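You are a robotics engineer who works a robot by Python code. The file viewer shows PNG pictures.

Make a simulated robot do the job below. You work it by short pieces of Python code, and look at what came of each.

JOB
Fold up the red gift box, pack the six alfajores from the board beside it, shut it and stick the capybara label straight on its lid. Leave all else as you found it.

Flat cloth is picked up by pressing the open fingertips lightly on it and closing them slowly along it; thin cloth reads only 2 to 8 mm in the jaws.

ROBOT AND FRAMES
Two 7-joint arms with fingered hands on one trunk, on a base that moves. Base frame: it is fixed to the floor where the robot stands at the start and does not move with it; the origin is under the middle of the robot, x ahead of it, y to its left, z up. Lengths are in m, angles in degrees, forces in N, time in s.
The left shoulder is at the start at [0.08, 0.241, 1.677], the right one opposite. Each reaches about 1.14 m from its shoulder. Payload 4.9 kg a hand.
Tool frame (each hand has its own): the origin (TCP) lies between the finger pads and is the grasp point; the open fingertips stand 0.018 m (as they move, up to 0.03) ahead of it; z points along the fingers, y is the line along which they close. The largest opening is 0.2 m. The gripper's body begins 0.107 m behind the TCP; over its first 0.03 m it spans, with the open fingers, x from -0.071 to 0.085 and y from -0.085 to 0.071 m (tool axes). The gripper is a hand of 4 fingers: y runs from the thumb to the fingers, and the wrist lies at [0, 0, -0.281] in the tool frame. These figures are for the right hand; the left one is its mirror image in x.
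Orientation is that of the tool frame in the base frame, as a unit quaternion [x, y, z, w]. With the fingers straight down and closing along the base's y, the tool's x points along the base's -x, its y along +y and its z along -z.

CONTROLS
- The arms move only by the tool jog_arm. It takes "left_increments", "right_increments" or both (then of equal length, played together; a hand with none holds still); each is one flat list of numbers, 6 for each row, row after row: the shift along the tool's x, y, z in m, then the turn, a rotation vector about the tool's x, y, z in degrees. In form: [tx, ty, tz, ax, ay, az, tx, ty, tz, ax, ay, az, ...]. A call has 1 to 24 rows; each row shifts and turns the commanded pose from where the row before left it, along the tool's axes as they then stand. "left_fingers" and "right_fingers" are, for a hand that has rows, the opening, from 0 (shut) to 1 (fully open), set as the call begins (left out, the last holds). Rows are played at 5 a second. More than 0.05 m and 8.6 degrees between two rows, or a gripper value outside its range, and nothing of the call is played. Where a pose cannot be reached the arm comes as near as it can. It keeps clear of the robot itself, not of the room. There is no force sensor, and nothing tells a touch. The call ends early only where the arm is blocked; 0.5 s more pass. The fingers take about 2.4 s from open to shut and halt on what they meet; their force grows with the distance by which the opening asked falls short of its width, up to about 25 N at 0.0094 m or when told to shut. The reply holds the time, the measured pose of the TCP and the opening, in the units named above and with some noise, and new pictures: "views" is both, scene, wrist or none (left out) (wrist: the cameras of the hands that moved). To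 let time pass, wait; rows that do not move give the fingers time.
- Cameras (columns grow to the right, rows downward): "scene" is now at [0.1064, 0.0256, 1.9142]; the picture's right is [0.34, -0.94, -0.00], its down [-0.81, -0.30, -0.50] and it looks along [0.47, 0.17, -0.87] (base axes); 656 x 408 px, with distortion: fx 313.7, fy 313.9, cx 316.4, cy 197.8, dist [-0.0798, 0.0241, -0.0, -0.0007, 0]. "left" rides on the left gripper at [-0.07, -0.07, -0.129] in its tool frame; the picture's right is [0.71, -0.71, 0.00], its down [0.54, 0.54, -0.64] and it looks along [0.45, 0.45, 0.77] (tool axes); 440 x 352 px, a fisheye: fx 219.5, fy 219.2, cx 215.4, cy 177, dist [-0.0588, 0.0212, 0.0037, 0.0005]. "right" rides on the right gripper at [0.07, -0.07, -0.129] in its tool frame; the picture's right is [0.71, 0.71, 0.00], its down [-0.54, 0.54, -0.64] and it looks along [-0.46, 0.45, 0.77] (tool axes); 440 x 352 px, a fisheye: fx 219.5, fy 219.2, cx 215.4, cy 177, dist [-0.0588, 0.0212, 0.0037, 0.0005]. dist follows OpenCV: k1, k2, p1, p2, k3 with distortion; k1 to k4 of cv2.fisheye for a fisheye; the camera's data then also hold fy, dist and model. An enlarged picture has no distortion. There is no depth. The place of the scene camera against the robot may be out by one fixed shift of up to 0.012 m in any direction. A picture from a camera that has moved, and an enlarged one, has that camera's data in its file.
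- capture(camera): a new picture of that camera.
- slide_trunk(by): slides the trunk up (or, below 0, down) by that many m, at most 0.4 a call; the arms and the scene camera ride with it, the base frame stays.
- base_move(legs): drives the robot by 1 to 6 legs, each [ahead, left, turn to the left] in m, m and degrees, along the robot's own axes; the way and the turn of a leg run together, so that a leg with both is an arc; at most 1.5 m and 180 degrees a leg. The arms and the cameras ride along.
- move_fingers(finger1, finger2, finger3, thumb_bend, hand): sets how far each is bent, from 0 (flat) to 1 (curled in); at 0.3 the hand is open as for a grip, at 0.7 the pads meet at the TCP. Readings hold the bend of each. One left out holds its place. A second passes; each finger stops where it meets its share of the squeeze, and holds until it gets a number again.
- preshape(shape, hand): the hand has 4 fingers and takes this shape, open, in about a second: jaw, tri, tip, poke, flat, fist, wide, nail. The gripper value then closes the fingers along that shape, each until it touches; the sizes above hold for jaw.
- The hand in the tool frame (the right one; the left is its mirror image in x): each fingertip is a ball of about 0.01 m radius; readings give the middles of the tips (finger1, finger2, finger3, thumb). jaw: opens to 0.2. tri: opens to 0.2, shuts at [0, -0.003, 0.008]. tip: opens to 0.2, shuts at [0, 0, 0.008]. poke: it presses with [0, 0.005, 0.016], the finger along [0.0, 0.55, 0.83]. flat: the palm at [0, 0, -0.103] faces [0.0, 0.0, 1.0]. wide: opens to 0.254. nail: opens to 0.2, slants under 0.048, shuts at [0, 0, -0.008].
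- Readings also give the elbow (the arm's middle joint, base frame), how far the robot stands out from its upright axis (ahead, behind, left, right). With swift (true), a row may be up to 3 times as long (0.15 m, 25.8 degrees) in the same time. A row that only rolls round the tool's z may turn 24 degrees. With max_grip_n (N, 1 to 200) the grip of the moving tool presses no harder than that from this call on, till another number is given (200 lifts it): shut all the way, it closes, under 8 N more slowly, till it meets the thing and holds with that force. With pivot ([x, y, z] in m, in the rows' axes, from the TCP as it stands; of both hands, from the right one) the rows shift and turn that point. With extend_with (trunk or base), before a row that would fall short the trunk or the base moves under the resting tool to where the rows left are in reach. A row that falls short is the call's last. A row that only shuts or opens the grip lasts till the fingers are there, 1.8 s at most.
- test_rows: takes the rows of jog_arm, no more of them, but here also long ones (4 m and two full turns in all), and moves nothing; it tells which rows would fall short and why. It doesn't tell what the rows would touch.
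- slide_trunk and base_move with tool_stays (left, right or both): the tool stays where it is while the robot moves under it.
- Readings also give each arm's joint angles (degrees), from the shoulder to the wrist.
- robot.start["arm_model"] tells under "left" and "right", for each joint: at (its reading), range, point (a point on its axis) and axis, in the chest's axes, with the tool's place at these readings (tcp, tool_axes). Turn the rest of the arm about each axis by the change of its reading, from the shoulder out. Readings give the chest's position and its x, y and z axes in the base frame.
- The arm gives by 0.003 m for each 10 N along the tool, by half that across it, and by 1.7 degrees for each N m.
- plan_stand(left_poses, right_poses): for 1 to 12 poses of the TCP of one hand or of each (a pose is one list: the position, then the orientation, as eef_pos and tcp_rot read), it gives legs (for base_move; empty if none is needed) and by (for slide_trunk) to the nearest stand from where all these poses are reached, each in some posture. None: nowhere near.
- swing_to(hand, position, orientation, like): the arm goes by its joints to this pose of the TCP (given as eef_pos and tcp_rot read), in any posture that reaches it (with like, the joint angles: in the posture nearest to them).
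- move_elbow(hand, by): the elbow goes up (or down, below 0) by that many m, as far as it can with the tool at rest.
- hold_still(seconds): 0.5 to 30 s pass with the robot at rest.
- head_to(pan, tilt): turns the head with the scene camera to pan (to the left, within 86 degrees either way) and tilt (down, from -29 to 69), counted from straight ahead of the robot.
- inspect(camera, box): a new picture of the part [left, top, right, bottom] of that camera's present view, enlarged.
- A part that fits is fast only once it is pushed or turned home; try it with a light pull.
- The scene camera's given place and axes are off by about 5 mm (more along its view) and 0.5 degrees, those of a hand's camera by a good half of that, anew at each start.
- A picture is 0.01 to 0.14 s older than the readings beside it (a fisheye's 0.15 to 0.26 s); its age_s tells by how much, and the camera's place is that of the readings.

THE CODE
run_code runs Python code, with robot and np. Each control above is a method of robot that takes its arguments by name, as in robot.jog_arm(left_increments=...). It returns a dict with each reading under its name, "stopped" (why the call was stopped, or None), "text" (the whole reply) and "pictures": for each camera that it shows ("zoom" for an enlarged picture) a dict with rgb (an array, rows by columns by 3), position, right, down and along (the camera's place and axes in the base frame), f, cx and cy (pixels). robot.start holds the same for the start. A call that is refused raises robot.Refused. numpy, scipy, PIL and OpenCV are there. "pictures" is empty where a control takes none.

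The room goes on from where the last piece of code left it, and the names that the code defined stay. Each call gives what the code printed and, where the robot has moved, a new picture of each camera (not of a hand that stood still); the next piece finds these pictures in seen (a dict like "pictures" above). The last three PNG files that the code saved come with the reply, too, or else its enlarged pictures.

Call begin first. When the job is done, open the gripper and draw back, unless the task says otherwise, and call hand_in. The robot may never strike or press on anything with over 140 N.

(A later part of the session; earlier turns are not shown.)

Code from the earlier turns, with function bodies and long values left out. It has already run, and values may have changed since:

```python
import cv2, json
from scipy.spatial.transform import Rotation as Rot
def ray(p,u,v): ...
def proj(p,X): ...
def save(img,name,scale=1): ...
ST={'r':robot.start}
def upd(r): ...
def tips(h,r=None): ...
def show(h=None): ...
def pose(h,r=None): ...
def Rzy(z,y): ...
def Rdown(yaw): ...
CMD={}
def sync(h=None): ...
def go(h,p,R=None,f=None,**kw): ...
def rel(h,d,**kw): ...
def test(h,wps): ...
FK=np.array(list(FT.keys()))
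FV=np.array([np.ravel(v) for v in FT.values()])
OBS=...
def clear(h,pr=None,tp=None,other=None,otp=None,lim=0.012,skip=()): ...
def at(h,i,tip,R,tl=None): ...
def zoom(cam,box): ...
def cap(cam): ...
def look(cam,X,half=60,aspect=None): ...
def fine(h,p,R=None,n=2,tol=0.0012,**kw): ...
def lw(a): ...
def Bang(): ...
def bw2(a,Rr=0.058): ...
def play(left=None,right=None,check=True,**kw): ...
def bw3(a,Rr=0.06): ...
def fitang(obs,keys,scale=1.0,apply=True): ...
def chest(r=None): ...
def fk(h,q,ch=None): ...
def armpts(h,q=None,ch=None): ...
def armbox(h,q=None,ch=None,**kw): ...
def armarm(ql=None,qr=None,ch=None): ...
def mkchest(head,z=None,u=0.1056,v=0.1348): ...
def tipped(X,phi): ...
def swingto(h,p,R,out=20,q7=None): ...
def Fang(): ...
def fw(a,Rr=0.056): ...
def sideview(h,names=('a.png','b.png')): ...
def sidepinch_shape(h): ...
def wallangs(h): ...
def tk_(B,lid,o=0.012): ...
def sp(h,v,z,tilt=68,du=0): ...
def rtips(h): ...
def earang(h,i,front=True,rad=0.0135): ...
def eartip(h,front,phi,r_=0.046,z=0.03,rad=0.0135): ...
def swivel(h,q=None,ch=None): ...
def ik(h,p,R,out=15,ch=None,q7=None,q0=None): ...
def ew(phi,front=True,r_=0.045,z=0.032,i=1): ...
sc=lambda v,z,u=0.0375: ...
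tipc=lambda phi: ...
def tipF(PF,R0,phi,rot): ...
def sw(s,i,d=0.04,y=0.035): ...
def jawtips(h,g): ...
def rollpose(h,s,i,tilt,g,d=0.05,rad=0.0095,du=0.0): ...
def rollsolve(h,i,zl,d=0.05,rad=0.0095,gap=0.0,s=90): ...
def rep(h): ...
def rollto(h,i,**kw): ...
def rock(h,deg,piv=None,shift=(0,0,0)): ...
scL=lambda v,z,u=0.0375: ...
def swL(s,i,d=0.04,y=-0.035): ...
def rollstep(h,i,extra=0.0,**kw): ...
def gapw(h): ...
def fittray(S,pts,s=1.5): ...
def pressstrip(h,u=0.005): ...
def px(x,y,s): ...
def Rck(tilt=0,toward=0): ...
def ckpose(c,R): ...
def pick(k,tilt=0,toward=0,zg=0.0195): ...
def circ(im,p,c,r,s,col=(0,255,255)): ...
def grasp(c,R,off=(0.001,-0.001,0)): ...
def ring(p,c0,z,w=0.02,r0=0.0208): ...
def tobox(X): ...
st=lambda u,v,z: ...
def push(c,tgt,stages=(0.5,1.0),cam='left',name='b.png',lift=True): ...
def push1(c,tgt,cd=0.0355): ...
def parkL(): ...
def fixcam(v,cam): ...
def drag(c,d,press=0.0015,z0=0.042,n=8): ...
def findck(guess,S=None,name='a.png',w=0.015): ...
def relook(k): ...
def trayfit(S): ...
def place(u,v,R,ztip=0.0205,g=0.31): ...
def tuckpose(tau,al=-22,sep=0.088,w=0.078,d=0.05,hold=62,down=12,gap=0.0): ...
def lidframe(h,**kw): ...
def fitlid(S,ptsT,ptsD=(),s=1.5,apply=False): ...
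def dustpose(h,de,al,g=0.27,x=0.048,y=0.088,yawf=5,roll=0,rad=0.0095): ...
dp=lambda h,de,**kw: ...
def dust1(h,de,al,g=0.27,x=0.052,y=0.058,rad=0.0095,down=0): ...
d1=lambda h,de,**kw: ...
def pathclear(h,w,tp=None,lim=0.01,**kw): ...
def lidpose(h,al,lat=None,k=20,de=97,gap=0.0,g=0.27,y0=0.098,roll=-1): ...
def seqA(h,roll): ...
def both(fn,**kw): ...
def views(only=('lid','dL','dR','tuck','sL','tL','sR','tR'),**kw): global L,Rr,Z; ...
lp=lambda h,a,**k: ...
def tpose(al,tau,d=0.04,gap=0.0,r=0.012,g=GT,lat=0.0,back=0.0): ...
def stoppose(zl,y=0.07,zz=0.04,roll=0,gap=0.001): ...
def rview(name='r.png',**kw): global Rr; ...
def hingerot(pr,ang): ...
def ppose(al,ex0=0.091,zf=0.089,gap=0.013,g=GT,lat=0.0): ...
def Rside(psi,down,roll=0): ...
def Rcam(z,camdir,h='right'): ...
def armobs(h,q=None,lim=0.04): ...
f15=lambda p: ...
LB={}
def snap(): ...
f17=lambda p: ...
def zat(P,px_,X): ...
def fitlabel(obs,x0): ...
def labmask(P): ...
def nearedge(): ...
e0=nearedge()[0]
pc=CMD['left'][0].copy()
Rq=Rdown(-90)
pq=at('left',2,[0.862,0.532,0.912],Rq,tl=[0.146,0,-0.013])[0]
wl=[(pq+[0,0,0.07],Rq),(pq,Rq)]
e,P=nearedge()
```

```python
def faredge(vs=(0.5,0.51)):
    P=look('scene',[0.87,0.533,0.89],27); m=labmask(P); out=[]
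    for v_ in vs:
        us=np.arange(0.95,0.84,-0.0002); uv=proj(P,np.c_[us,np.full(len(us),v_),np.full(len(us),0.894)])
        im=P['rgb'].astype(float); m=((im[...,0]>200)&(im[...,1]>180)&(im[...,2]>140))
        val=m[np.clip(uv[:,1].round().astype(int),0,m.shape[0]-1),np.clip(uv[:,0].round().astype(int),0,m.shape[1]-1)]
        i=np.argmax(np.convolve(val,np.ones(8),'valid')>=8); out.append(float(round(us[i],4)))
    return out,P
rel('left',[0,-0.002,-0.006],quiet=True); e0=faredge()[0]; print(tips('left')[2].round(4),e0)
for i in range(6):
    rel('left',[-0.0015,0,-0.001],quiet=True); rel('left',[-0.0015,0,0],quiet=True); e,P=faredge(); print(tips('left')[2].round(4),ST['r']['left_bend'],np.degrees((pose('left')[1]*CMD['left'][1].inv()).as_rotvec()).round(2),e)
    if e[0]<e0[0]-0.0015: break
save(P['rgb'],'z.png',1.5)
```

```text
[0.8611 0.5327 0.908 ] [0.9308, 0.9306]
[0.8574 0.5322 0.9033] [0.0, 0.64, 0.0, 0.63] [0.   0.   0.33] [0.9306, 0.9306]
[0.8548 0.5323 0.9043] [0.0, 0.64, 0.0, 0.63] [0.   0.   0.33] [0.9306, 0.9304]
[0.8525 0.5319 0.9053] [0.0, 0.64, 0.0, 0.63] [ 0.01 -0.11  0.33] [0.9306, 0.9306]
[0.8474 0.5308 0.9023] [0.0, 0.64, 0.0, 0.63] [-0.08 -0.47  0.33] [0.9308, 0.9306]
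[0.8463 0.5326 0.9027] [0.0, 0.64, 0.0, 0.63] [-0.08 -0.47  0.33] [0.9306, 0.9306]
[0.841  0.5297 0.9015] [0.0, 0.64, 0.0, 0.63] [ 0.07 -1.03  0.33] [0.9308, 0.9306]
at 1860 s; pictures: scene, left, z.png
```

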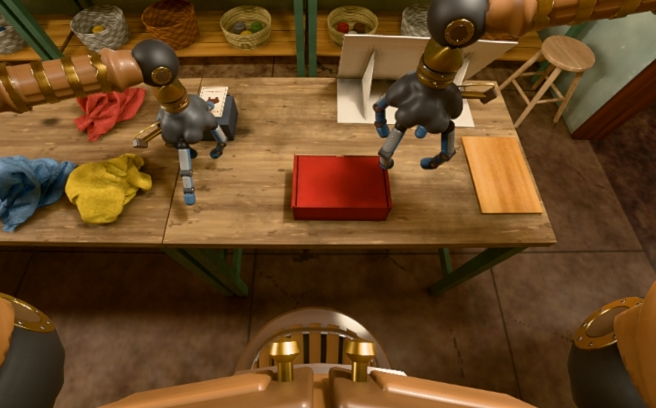

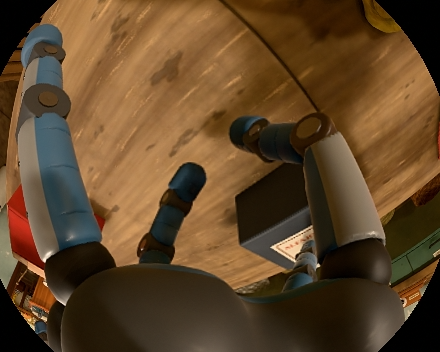

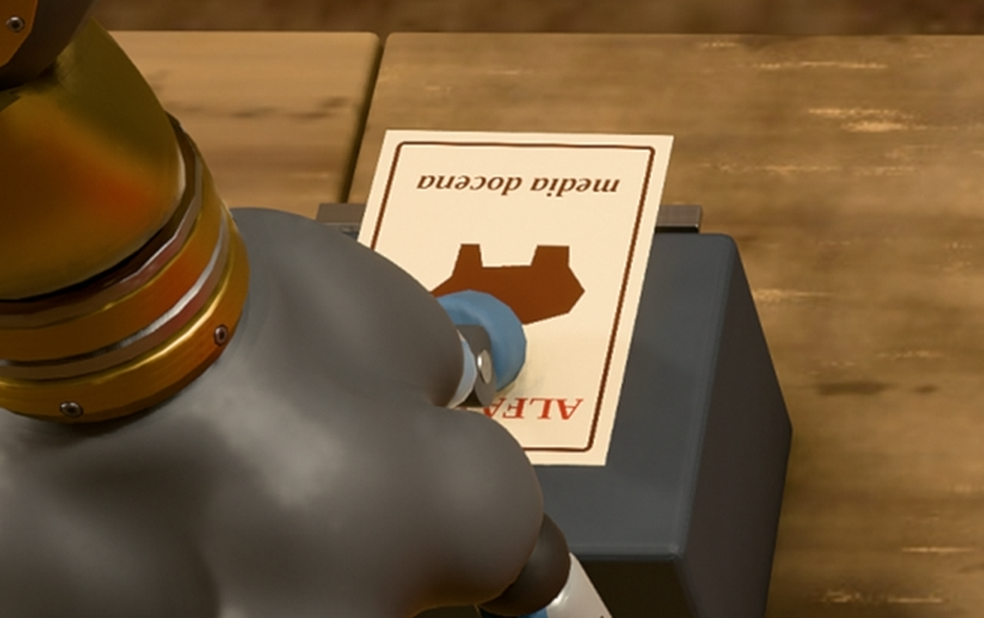

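```python
pc=CMD['left'][0].copy(); play(left=[(pc+[0,0,0.015],None),(pc+[0,0,0.08],None)],quiet=True)
Rq=Rdown(-110); pq=at('left',1,[0.9205,0.532,0.9075],Rq,tl=[0,0.11,0.008])[0]
wl=[(pq+[0,0,0.07],Rq),(pq+[0,0,0.01],Rq)]; test('left',wl+[(pq+[0,0,-0.02],Rq)])
play(left=wl[:1],lf=1.0,grip=25); upd(robot.hold_still(seconds=1.0)); print(pathclear('left',wl+[(pq+[0,0,-0.016],Rq)]))
play(left=wl[1:],quiet=True); fine('left',pq,Rq); print(tips('left').round(4))
for i in range(3):
    rel('left',[0,0,-0.002],quiet=True); print(tips('left')[1].round(4),np.degrees((pose('left')[1]*CMD['left'][1].inv()).as_rotvec()).round(2))
upd(robot.hold_still(seconds=0.5))
Z=look('scene',[0.87,0.533,0.9],27); save(Z['rgb'],'z.png',1.5)
La=look('left',[0.87,0.533,0.9],70); save(La['rgb'],'l.png',2)
```

```text
every row is in reach
left fingertips at the last pose, as now bent (base frame): [[0.907, 0.566, 0.909], [1.024, 0.475, 0.889], [1.165, 0.43, 0.91], [1.048, 0.521, 0.889]]
left at [0.9569 0.6355 0.986 ] err [-0.0012  0.0001  0.0005] 0.4 deg
{'bar:f2': 0.007}
left fine err [-0.0007  0.0001  0.0006]
[[0.8202 0.6851 0.9292]
 [0.9202 0.5321 0.9079]
 [1.0947 0.5856 0.9286]
 [0.9943 0.7391 0.9079]]
[0.9198 0.5333 0.9074] [0.02 0.23 0.24]
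[0.9201 0.5325 0.9048] [ 0.23 -0.02  0.13]
[0.9189 0.5328 0.9035] [ 0.11 -0.01  0.13]
at 1869 s; pictures: scene, left, z.png, l.png
```

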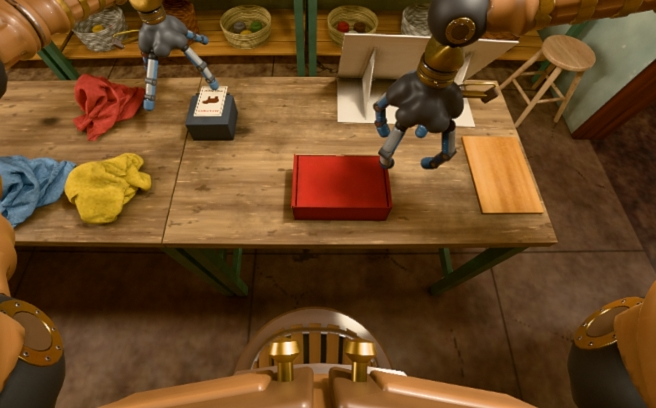

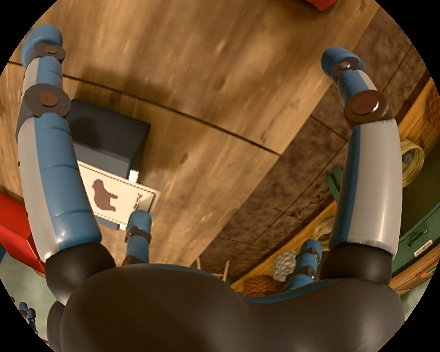

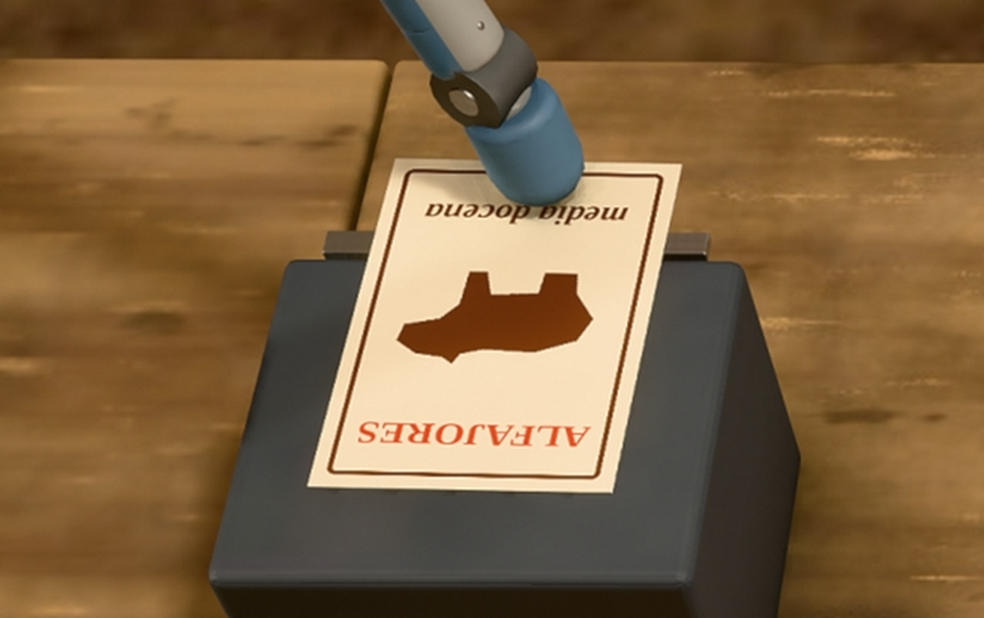

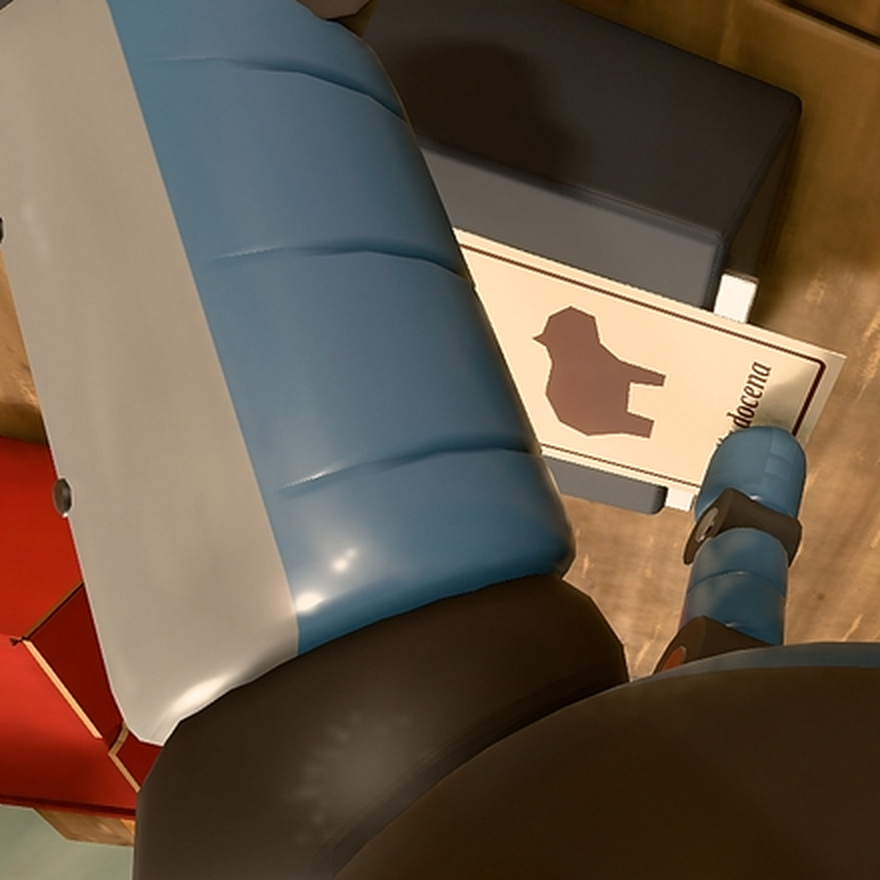

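```python
rel('left',[0,0,-0.002],quiet=True); upd(robot.hold_still(seconds=0.5)); print(tips('left')[1].round(4),np.degrees((pose('left')[1]*CMD['left'][1].inv()).as_rotvec()).round(2))
Z=look('scene',[0.87,0.533,0.9],27); save(Z['rgb'],'z.png',1.5)
```

```text
[0.9184 0.5323 0.9028] [-0.44  0.16  0.13]
at 1870 s; pictures: scene, z.png
```

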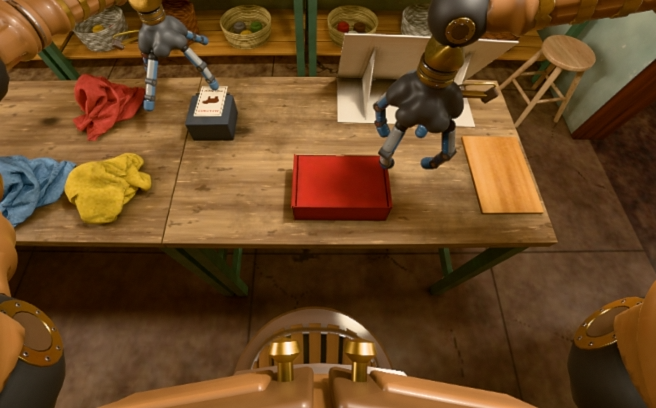

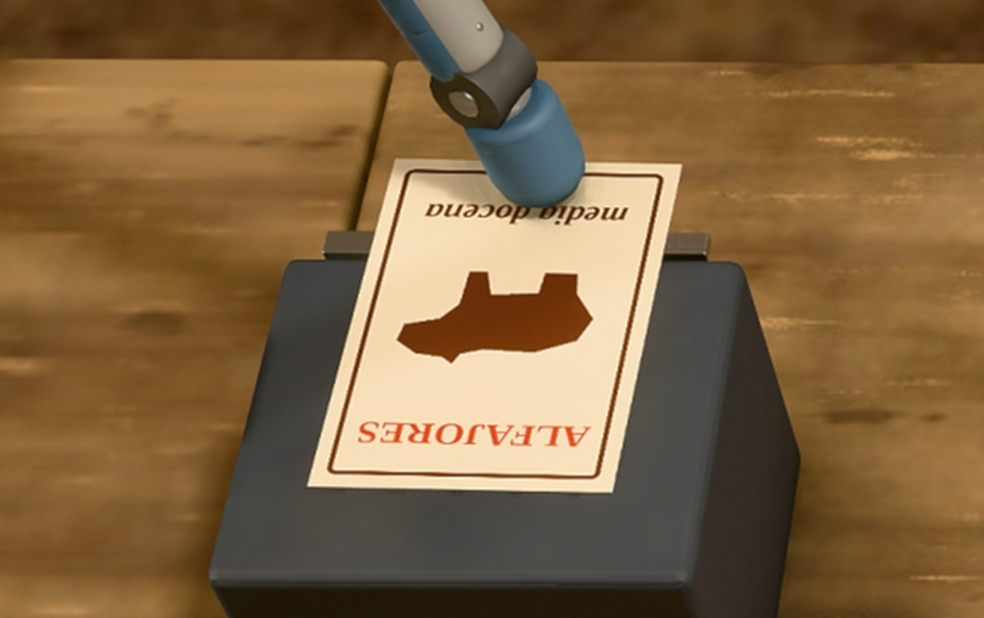

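```python
pc=CMD['left'][0].copy(); play(left=[(pc+[0,0,0.015],None),(pc+[-0.05,0,0.1],None)],quiet=True)
OBS['block']=([0.784,0.472,0.8],[0.896,0.595,0.8935]); OBS['bar']=([0.89,0.483,0.885],[0.903,0.585,0.894])
def RL(psi,down,roll,up=-1):
    z=np.array([-np.sin(np.radians(psi))*np.cos(np.radians(down)),-np.cos(np.radians(psi))*np.cos(np.radians(down)),-np.sin(np.radians(down))])
    return Rot.from_rotvec(z*np.radians(-roll))*Rzy(z,[0,0,up])
def tiptips(h,g):
    s=1 if h=='right' else -1; r_=0.01+0.1*g
    return np.array([[s*0.146,0,-0.013],[0,r_,0.008],[-s*0.146,0,-0.013],[0,-r_,0.008]])
cp0,cR0=chest(); print(cp0); print(FK.round(3).tolist(),FV.round(3).tolist())
PIN=np.array([0.917,0.556,0.894])
for psi,down,roll in ((0,15,10),(0,20,10),(10,15,5),(15,15,0),(5,20,8)):
    R_=RL(psi,down,roll); pr=(PIN-R_.apply([0,0,0.008]),R_)
    print((psi,down,roll),'near f z',(pr[0]+R_.apply(tiptips('left',0)))[[0,2]].round(3).tolist(),clear('left',pr,tiptips('left',0.1),lim=0.01))
    for bu,bv,z_ in ((0.118,0.235,1.32),(0.118,0.235,1.2),(0.13,0.33,1.2)):
        q,e,ea=ik('left',pr[0],R_,40,ch=(np.array([bu,bv,z_]),cR0)); print('   ',bu,bv,z_,q.round(0),round(e,3),round(ea,1))
```

```text
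[0.1162 0.2356 1.3209]
[[0.146, -0.013], [0.139, -0.01], [0.11, 0.008], [0.061, 0.008], [0.035, 0.008], [0.015, 0.008], [-0.01, -0.011], [-0.027, -0.052], [0.033, -0.038], [0.0, 0.008], [0.034, 0.019], [0.025, -0.008]] [[0.11, -0.078, 0.136, -0.04], [0.106, -0.072, 0.131, -0.038], [0.095, -0.061, 0.107, -0.02], [0.087, -0.056, 0.079, -0.014], [0.07, -0.05, 0.055, -0.011], [0.056, -0.049, 0.035, -0.011], [0.048, -0.05, 0.017, -0.02], [0.038, -0.052, -0.002, -0.04], [0.094, -0.058, 0.061, -0.031], [0.038, -0.053, 0.017, -0.016], [0.054, -0.049, 0.045, -0.007], [0.077, -0.051, 0.052, -0.016]]
(0, 15, 10) near f z [[1.061, 0.583, 0.875], [0.773, 0.57, 0.924]] {'block:f2': 0.002, 'bar:f2': 0.003}
    0.118 0.235 1.32 [  32.   64.  -59.   11.  -57.  102. -106.] 0.006 2.4
    0.118 0.235 1.2 [ 40.  61. -45.  38. -67. 103. -84.] 0.0 0.0
    0.13 0.33 1.2 [ 42.  53. -50.  57. -67.  93. -74.] 0.0 0.0
(0, 20, 10) near f z [[1.061, 0.584, 0.877], [0.773, 0.567, 0.925]] {'block:f2': 0.002, 'bar:f2': 0.003}
    0.118 0.235 1.32 [  31.   65.  -57.   11.  -63.  101. -105.] 0.002 0.7
    0.118 0.235 1.2 [ 41.  61. -46.  43. -71. 102. -81.] 0.0 0.0
    0.13 0.33 1.2 [ 42.  54. -50.  60. -71.  93. -71.] 0.0 0.0
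(10, 15, 5) near f z [[1.064, 0.554, 0.887], [0.777, 0.598, 0.912]] {'block:f2': 0.009, 'block:f3': 0.008, 'bar:f2': 0.005}
    0.118 0.235 1.32 [  31.   65.  -62.   11.  -58.  104. -113.] 0.02 7.8
    0.118 0.235 1.2 [  30.   72.  -55.   11.  -60.  113. -106.] 0.007 2.4
    0.13 0.33 1.2 [ 33.  60. -46.  40. -67. 105. -89.] 0.0 0.0
(15, 15, 0) near f z [[1.063, 0.538, 0.899], [0.781, 0.613, 0.899]] {'block:f3': 0.008, 'bar:f2': 0.007}
    0.118 0.235 1.32 [  30.   66.  -65.   11.  -58.  105. -120.] 0.027 10.4
    0.118 0.235 1.2 [  30.   72.  -60.   13.  -57.  113. -112.] 0.013 5.3
    0.13 0.33 1.2 [  27.   65.  -43.   26.  -70.  112. -102.] 0.0 0.0
(5, 20, 8) near f z [[1.063, 0.57, 0.882], [0.774, 0.581, 0.92]] {'block:f2': 0.007, 'bar:f2': 0.004}
    0.118 0.235 1.32 [  27.   64.  -20.   11.   79. -106.   72.] 0.009 3.4
    0.118 0.235 1.2 [ 35.  65. -43.  30. -73. 108. -91.] 0.0 0.0
    0.13 0.33 1.2 [ 39.  57. -48.  53. -71.  98. -78.] 0.0 0.0
at 1872 s; pictures: scene, left
```

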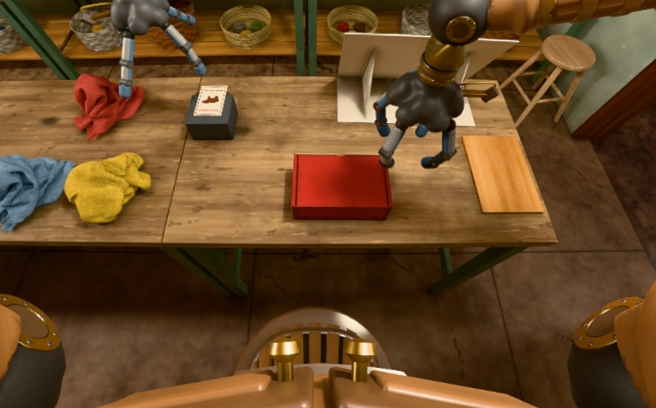

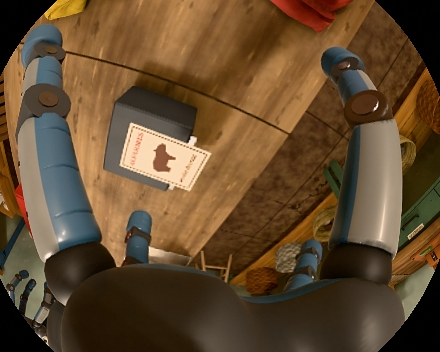

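```python
play(left=[(np.array([0.78,0.62,1.1]),Rdown(-90))],right=[(np.array([0.62,0.0,1.06]),None)],lf=0.15)
r=robot.base_move(legs=[[0.01,0.1,0]]); upd(r); upd(robot.hold_still(seconds=0.5)); sync(); print(r['stopped'],r['robot x, y, heading'])
r=robot.slide_trunk(by=-0.12,tool_stays='both'); upd(r); upd(robot.hold_still(seconds=1)); sync(); print(r['stopped']); show(); print(chest()[0])
R_=RL(8,17,6); prP=(PIN-R_.apply([0,0,0.008]),R_); zP=R_.as_matrix()[:,2]
print(clear('left',prP,tiptips('left',0.12),lim=0.012))
wl=[(np.array([0.82,0.68,1.05]),RL(0,50,0)),(prP[0]-zP*0.07+[0,0,0.05],R_),(prP[0]-zP*0.05,R_)]
print(pathclear('left',wl+[prP],tiptips('left',0.12))); test('left',wl+[prP,(prP[0]+[0,0,0.07],R_)])
```

```text
left at [0.7776 0.6188 1.1019] err [-0.0024 -0.0012  0.0019] 0.3 deg
right at [ 0.6203 -0.0001  1.0586] err [ 0.0003 -0.0001 -0.0014] 0.1 deg
None [0.167, 0.3129, -7.8]
None
left p [0.7869 0.7193 1.1031] z [-0.004  0.004 -1.   ] y [ 0.002 -1.    -0.004] gap 0.0294 bend [0.0, 0.64, 0.0, 0.64] q [62.9, 107.0, -82.3, 98.3, 107.8, -94.9, -52.6]
right p [0.63   0.0988 1.0586] z [-0.002 -0.001 -1.   ] y [-0.707  0.707  0.001] gap 0.0841 bend [0.53, 0.53, 0.53, 0.53] q [64.2, 114.2, -82.1, 129.0, 113.6, -80.7, -70.5]
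[0.1253 0.3363 1.2024]
{'block:f2': 0.008, 'block:f3': 0.011, 'bar:f2': 0.006}
{'clothR:palm': 0.002, 'bar:f2': 0.005, 'block:f2': 0.008, 'block:f3': 0.011}
every row is in reach
left fingertips at the last pose, as now bent (base frame): [[1.132, 0.409, 0.955], [0.986, 0.433, 0.939], [0.851, 0.48, 0.984], [0.986, 0.417, 0.987]]
at 1880 s; pictures: scene, right, left
```

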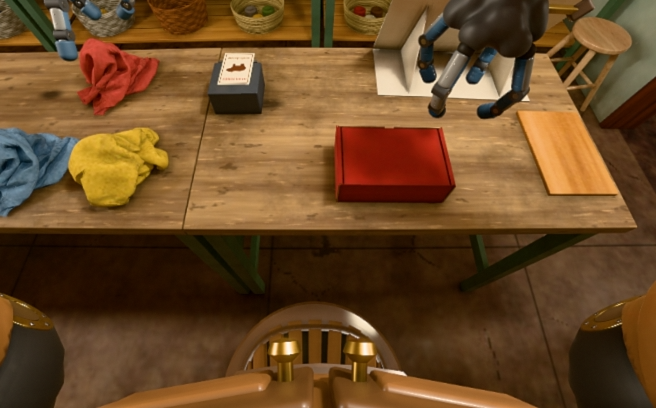

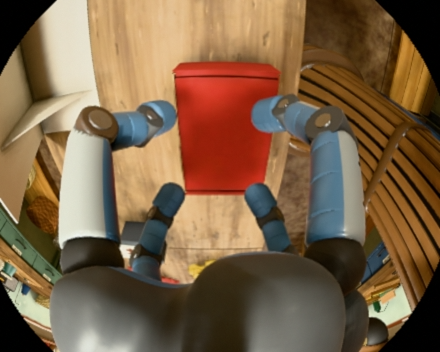

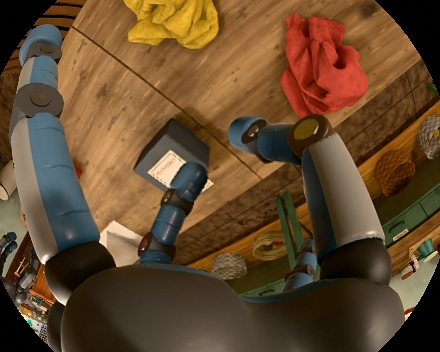

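```python
upd(robot.head_to(pan=15,tilt=45))
hz=np.array([zP[0],zP[1],0]); hz/=np.linalg.norm(hz)
wl=[(np.array([0.82,0.68,1.05]),RL(0,50,0)),(prP[0]-hz*0.04+[0.005,0,0.07],R_)]
print(pathclear('left',wl+[(prP[0]-hz*0.04+[0.004,0,0],R_),prP],tiptips('left',0.15)))
play(left=wl); show('left'); print(armobs('left',lim=0.06))
S=cap('scene'); save(S['rgb'],'s.png',2)
Lc=cap('left'); save(Lc['rgb'],'l.png',2)
```

```text
{'clothR:palm': -0.004, 'block:f2': 0.008, 'bar:f2': 0.008, 'block:f3': 0.011}
left at [0.9288 0.6033 0.9658] err [ 0.0002  0.0001 -0.0005] 0.4 deg
left p [0.9288 0.6033 0.9658] z [-0.139 -0.946 -0.293] y [-0.058  0.303 -0.951] gap 0.0298 bend [0.0, 0.64, 0.0, 0.64] q [42.1, 74.5, -78.3, 43.9, 143.5, -96.1, 90.2]
{}
at 1889 s; pictures: scene, left, s.png, l.png
```

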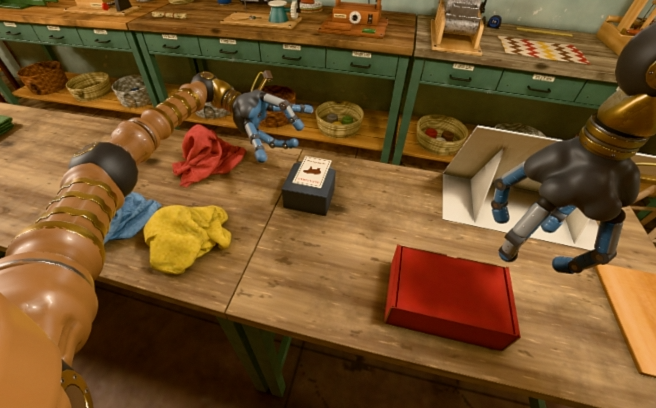

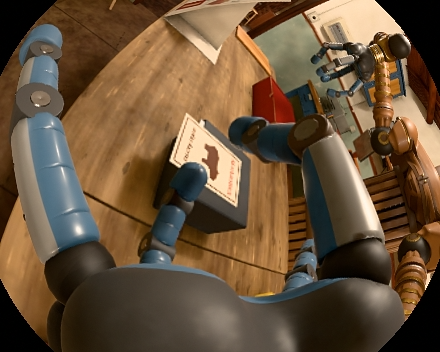

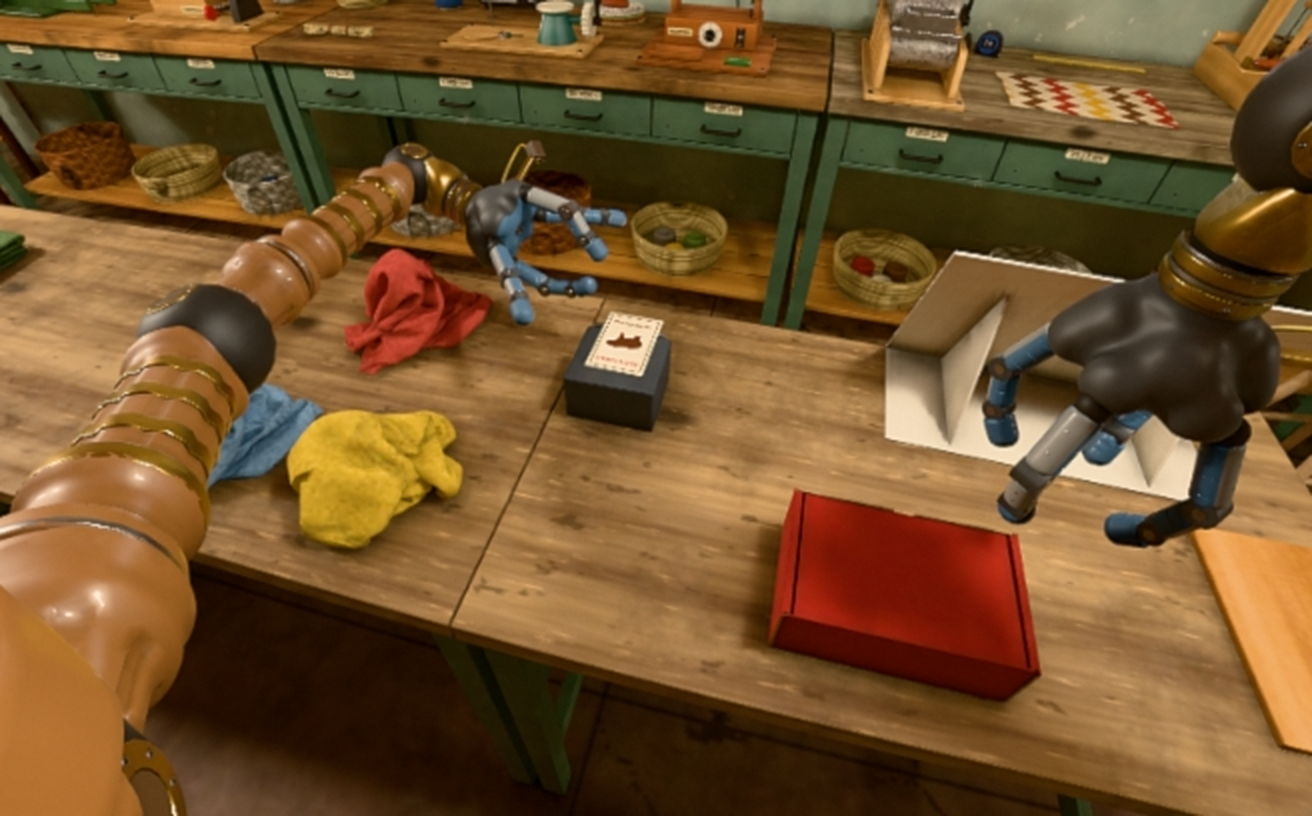

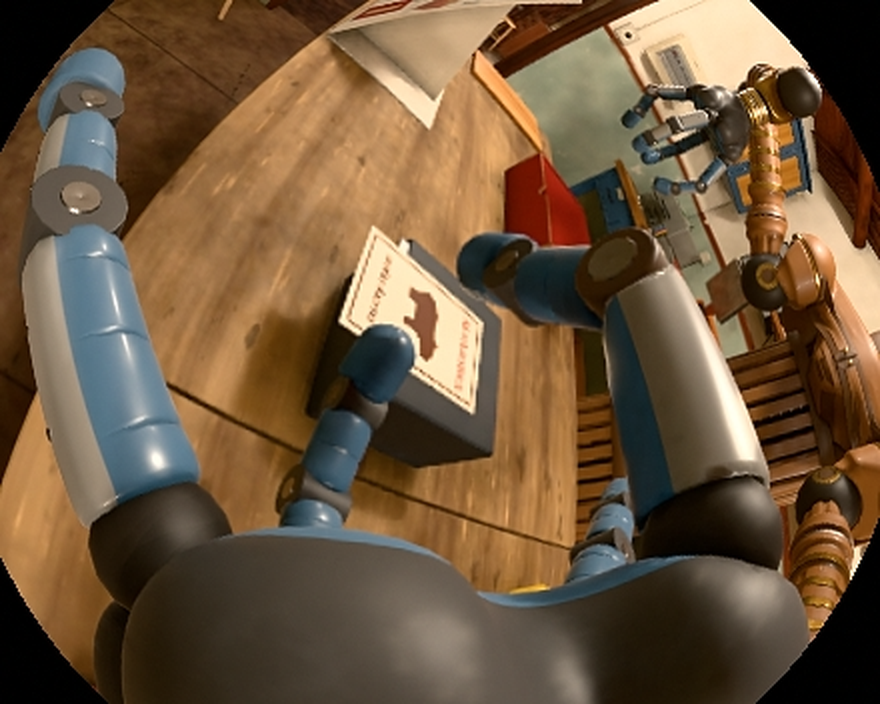

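```python
for nm,p_ in (('peak',(400,250)),('peakL',(378,262)),('shoulder',(440,277)),('right',(488,300)),('rightlow',(470,335))):
    o,d=ray(S,p_[0]/2,p_[1]/2); print(nm,[(o+d*(u-o[0])/d[0]).round(3).tolist() for u in (0.88,0.93,0.98)])
for pr in ((prP[0]-hz*0.035+[0.004,0,0],R_),prP):
    q,e,ea=ik('left',pr[0],pr[1],swivel('left'),q0=ST['r']['left_joint angles']); pts=fk('left',q)[2]; print(q.round(0),pts[[3,5,6]].round(3).tolist(),'palm',(pr[0]+pr[1].apply([0,0,-0.135])).round(3))
Zc=zoom('scene',[150,80,290,200]); save(Zc['rgb'],'z.png',1.5)
```

```text
peak [[0.88, 0.854, 0.986], [0.93, 0.894, 0.948], [0.98, 0.934, 0.91]]
peakL [[0.88, 0.897, 0.959], [0.93, 0.94, 0.919], [0.98, 0.984, 0.879]]
shoulder [[0.88, 0.802, 0.951], [0.93, 0.837, 0.91], [0.98, 0.873, 0.869]]
right [[0.88, 0.734, 0.925], [0.93, 0.764, 0.882], [0.98, 0.794, 0.839]]
rightlow [[0.88, 0.776, 0.852], [0.93, 0.809, 0.803], [0.98, 0.843, 0.754]]
[ 38.  71. -79.  36. 141. -97.  84.] [[0.561, 0.806, 1.059], [0.964, 0.864, 0.978], [0.955, 0.798, 0.958]] palm [0.945 0.726 0.936]
[ 41.  70. -81.  46. 142. -91.  87.] [[0.547, 0.822, 1.049], [0.955, 0.829, 0.978], [0.946, 0.763, 0.958]] palm [0.936 0.691 0.936]
at 1889 s; pictures: z.png
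```

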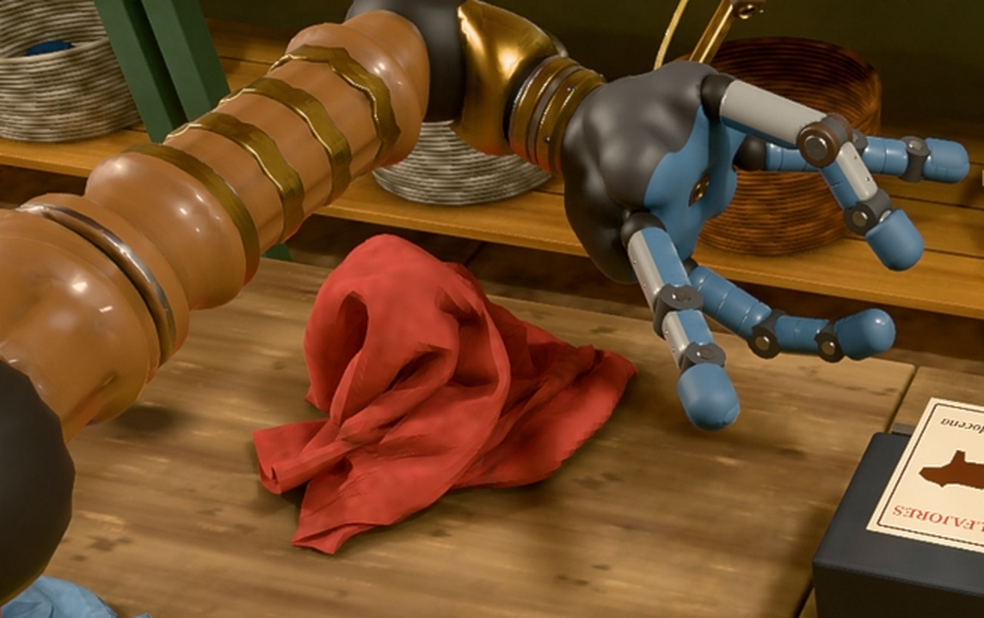

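```python
OBS['clothR']=([0.78,0.77,0.8],[1.05,1.03,0.85]); OBS['clothR2']=([0.88,0.85,0.8],[1.02,1.0,0.9])
go('left',prP[0]-hz*0.035+[0.004,0,0.02],R_,quiet=True); fine('left',prP[0]-hz*0.035+[0.004,0,0],R_); upd(robot.hold_still(seconds=0.5)); print(tips('left').round(4))
La=look('left',[0.89,0.54,0.894],80); im=cv2.resize(np.ascontiguousarray(La['rgb']),None,fx=2,fy=2,interpolation=cv2.INTER_CUBIC)
LB.update(nearR=np.array([0.813,0.4947,0.894]),nearL=np.array([0.8142,0.5707,0.894]),farR=np.array([0.927,0.493,0.894]),farL=np.array([0.9281,0.569,0.894]))
for k,X in LB.items(): cv2.circle(im,tuple(int(t) for t in (proj(La,X)[0]+0.5)*2),3,(0,255,255),1)
save(im,'l.png')
Z=look('scene',[0.9,0.57,0.89],32); save(Z['rgb'],'z.png',1.5)
```

```text
left fine err [0.0002 0.0006 0.0001]
[[1.0733 0.5947 0.8862]
 [0.9246 0.5987 0.8706]
 [0.7844 0.6268 0.9138]
 [0.928  0.5831 0.9173]]
at 1893 s; pictures: scene, left, l.png, z.png
```

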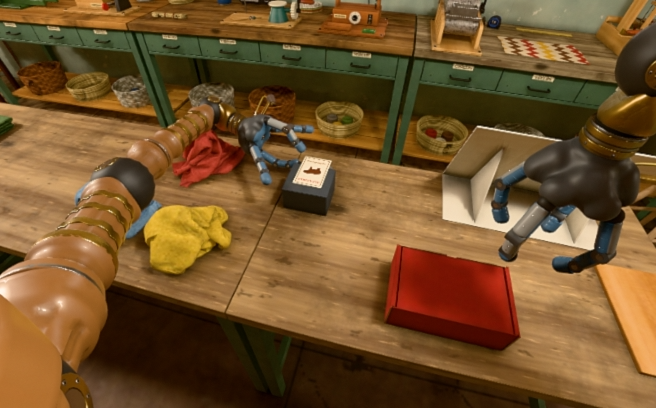

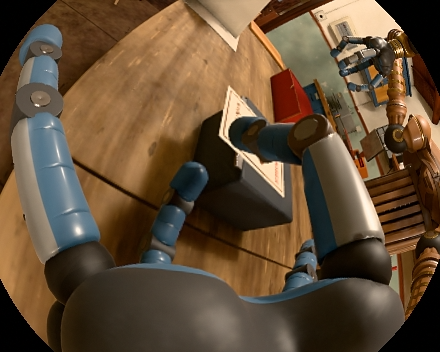

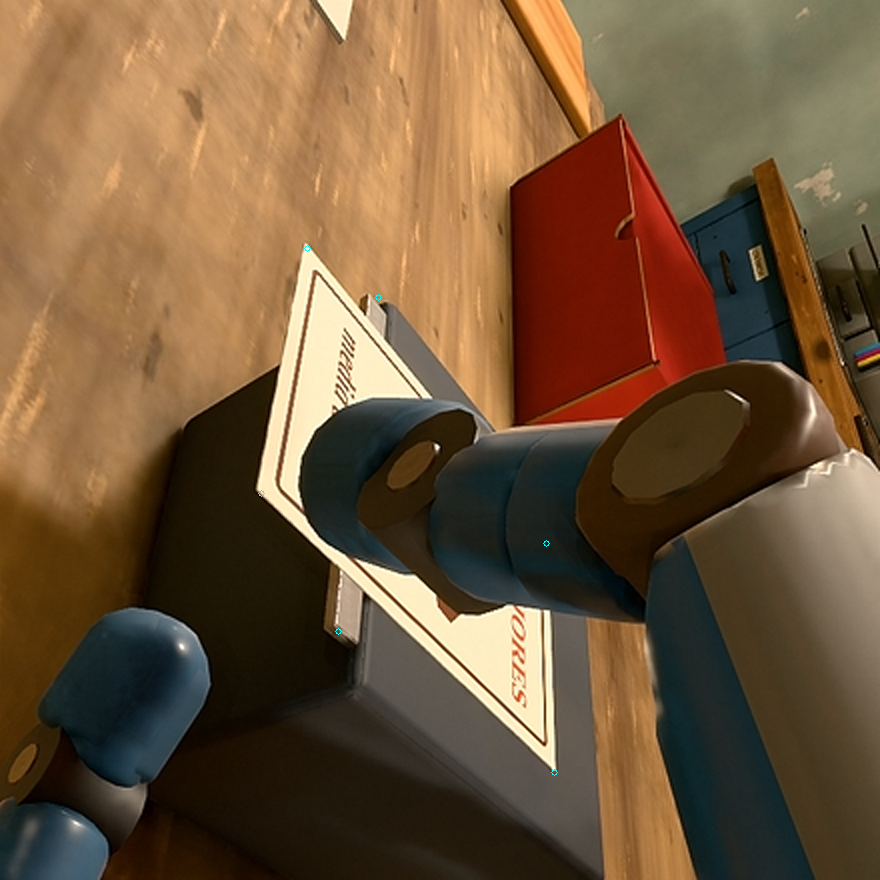

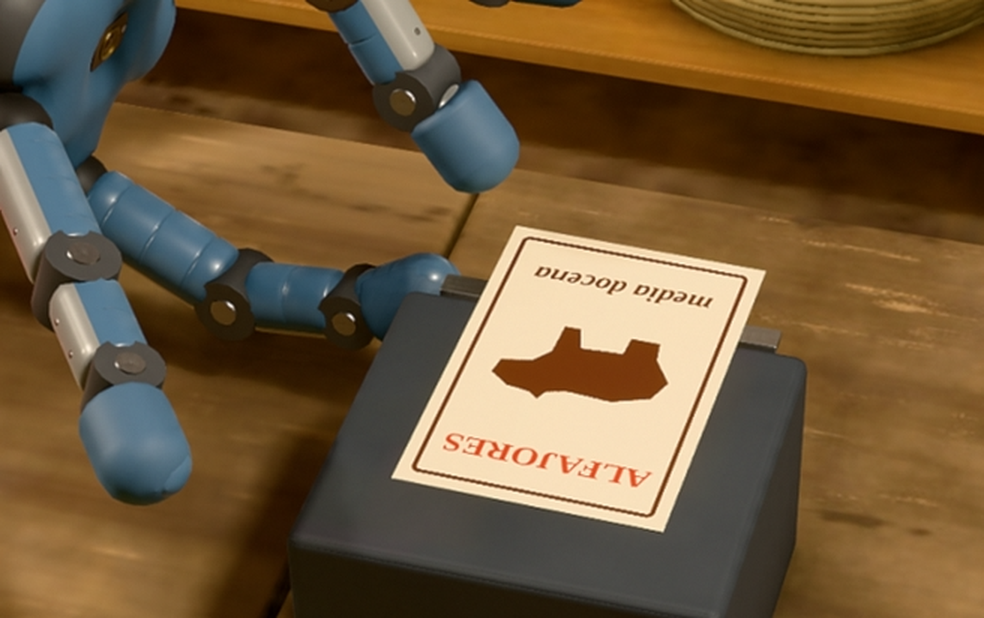

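```python
PIN=np.array([0.917,0.552,0.894]); prP=(PIN-R_.apply([0,0,0.008]),R_); print(clear('left',prP,lim=0.012))
go('left',prP[0]-hz*0.015+[0.002,0,0],R_,quiet=True,dl=0.01); fine('left',prP[0],R_,dl=0.008); upd(robot.hold_still(seconds=0.5)); print(tips('left').round(4))
Za=look('scene',[0.9,0.57,0.89],32)
go('left',CMD['left'][0],f=0.06,grip=10,quiet=True); upd(robot.hold_still(seconds=0.5)); print(ST['r']['left_finger_gap'],tips('left')[[1,3]].round(4).tolist())
go('left',CMD['left'][0],f=0.0,grip=10,quiet=True); upd(robot.hold_still(seconds=1.0)); print(ST['r']['left_finger_gap'],ST['r']['left_bend'],tips('left')[[1,3]].round(4).tolist())
La=look('left',[0.89,0.54,0.894],80); save(La['rgb'],'l.png',2)
Z=look('scene',[0.9,0.57,0.89],32); save(np.hstack([Za['rgb'],Z['rgb']]),'z.png',1.2)
```

```text
{'block:f2': 0.008, 'block:f3': 0.011, 'bar:f2': 0.008}
left fine err [ 0.0017 -0.001   0.0004]
[[1.0658 0.5547 0.8867]
 [0.9171 0.5587 0.8711]
 [0.7769 0.5868 0.9143]
 [0.9205 0.5431 0.9178]]
0.0131 [[0.9178, 0.5573, 0.8871], [0.9187, 0.5514, 0.9046]]
0.0097 [0.26, 0.72, 0.2, 0.68] [[0.9183, 0.5571, 0.8889], [0.9193, 0.5516, 0.9027]]
at 1900 s; pictures: scene, left, l.png, z.png
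```

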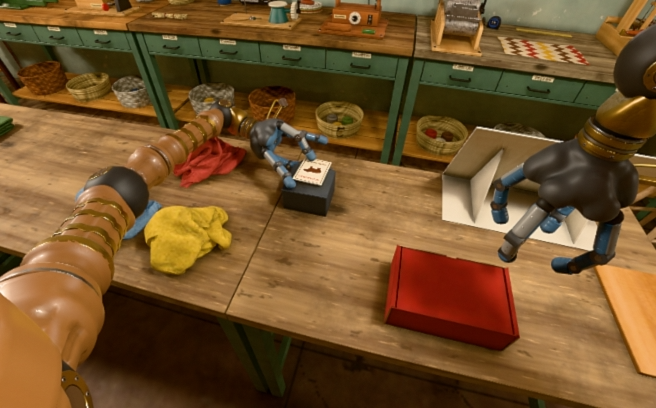

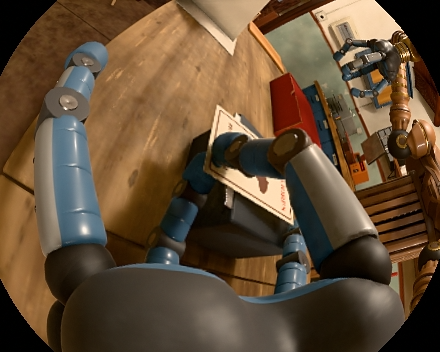

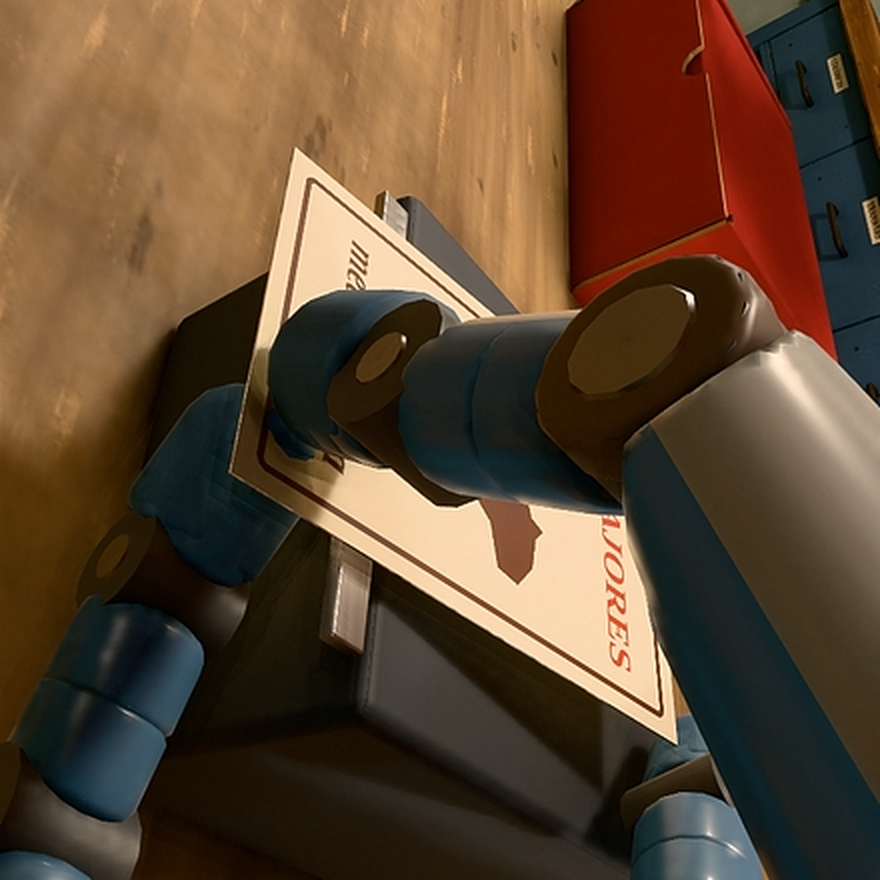

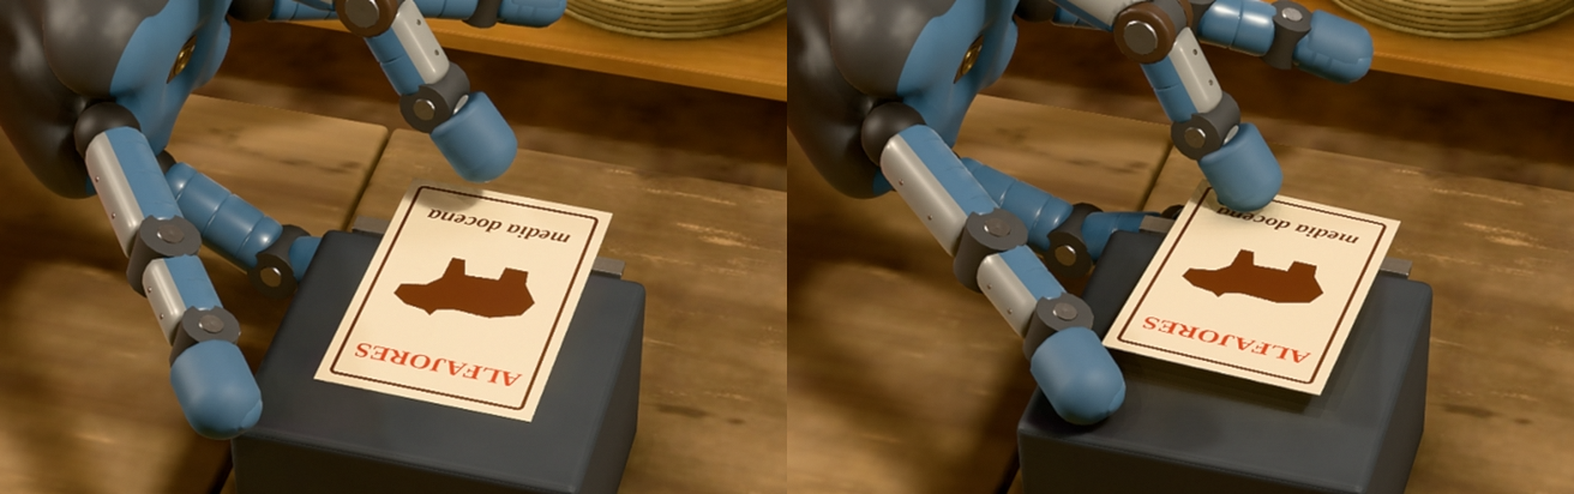

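```python
pc=CMD['left'][0].copy()
play(left=[(pc+[0,0,0.008],None),(pc+[0,0,0.02],None)],dl=0.004,quiet=True,check=False); print(ST['r']['left_finger_gap'],ST['r']['left_bend'])
play(left=[(pc+[-0.005,0,0.07],None)],dl=0.01); upd(robot.hold_still(seconds=0.8)); print(ST['r']['left_finger_gap'],ST['r']['left_bend'],tips('left').round(4))
La=look('left',[0.885,0.54,0.965],80); save(La['rgb'],'l.png',2)
Z=look('scene',[0.87,0.55,0.965],32); save(Z['rgb'],'z.png',1.5)
```

```text
0.0096 [0.26, 0.72, 0.2, 0.68]
left at [0.913  0.5594 0.9678] err [-0.0001 -0.0002  0.0015] 0.1 deg
0.0096 [0.26, 0.72, 0.2, 0.68] [[1.0265 0.5413 0.9545]
 [0.9124 0.5575 0.9592]
 [0.7906 0.5688 0.9781]
 [0.9126 0.5523 0.9734]]
at 1903 s; pictures: scene, left, l.png, z.png
```

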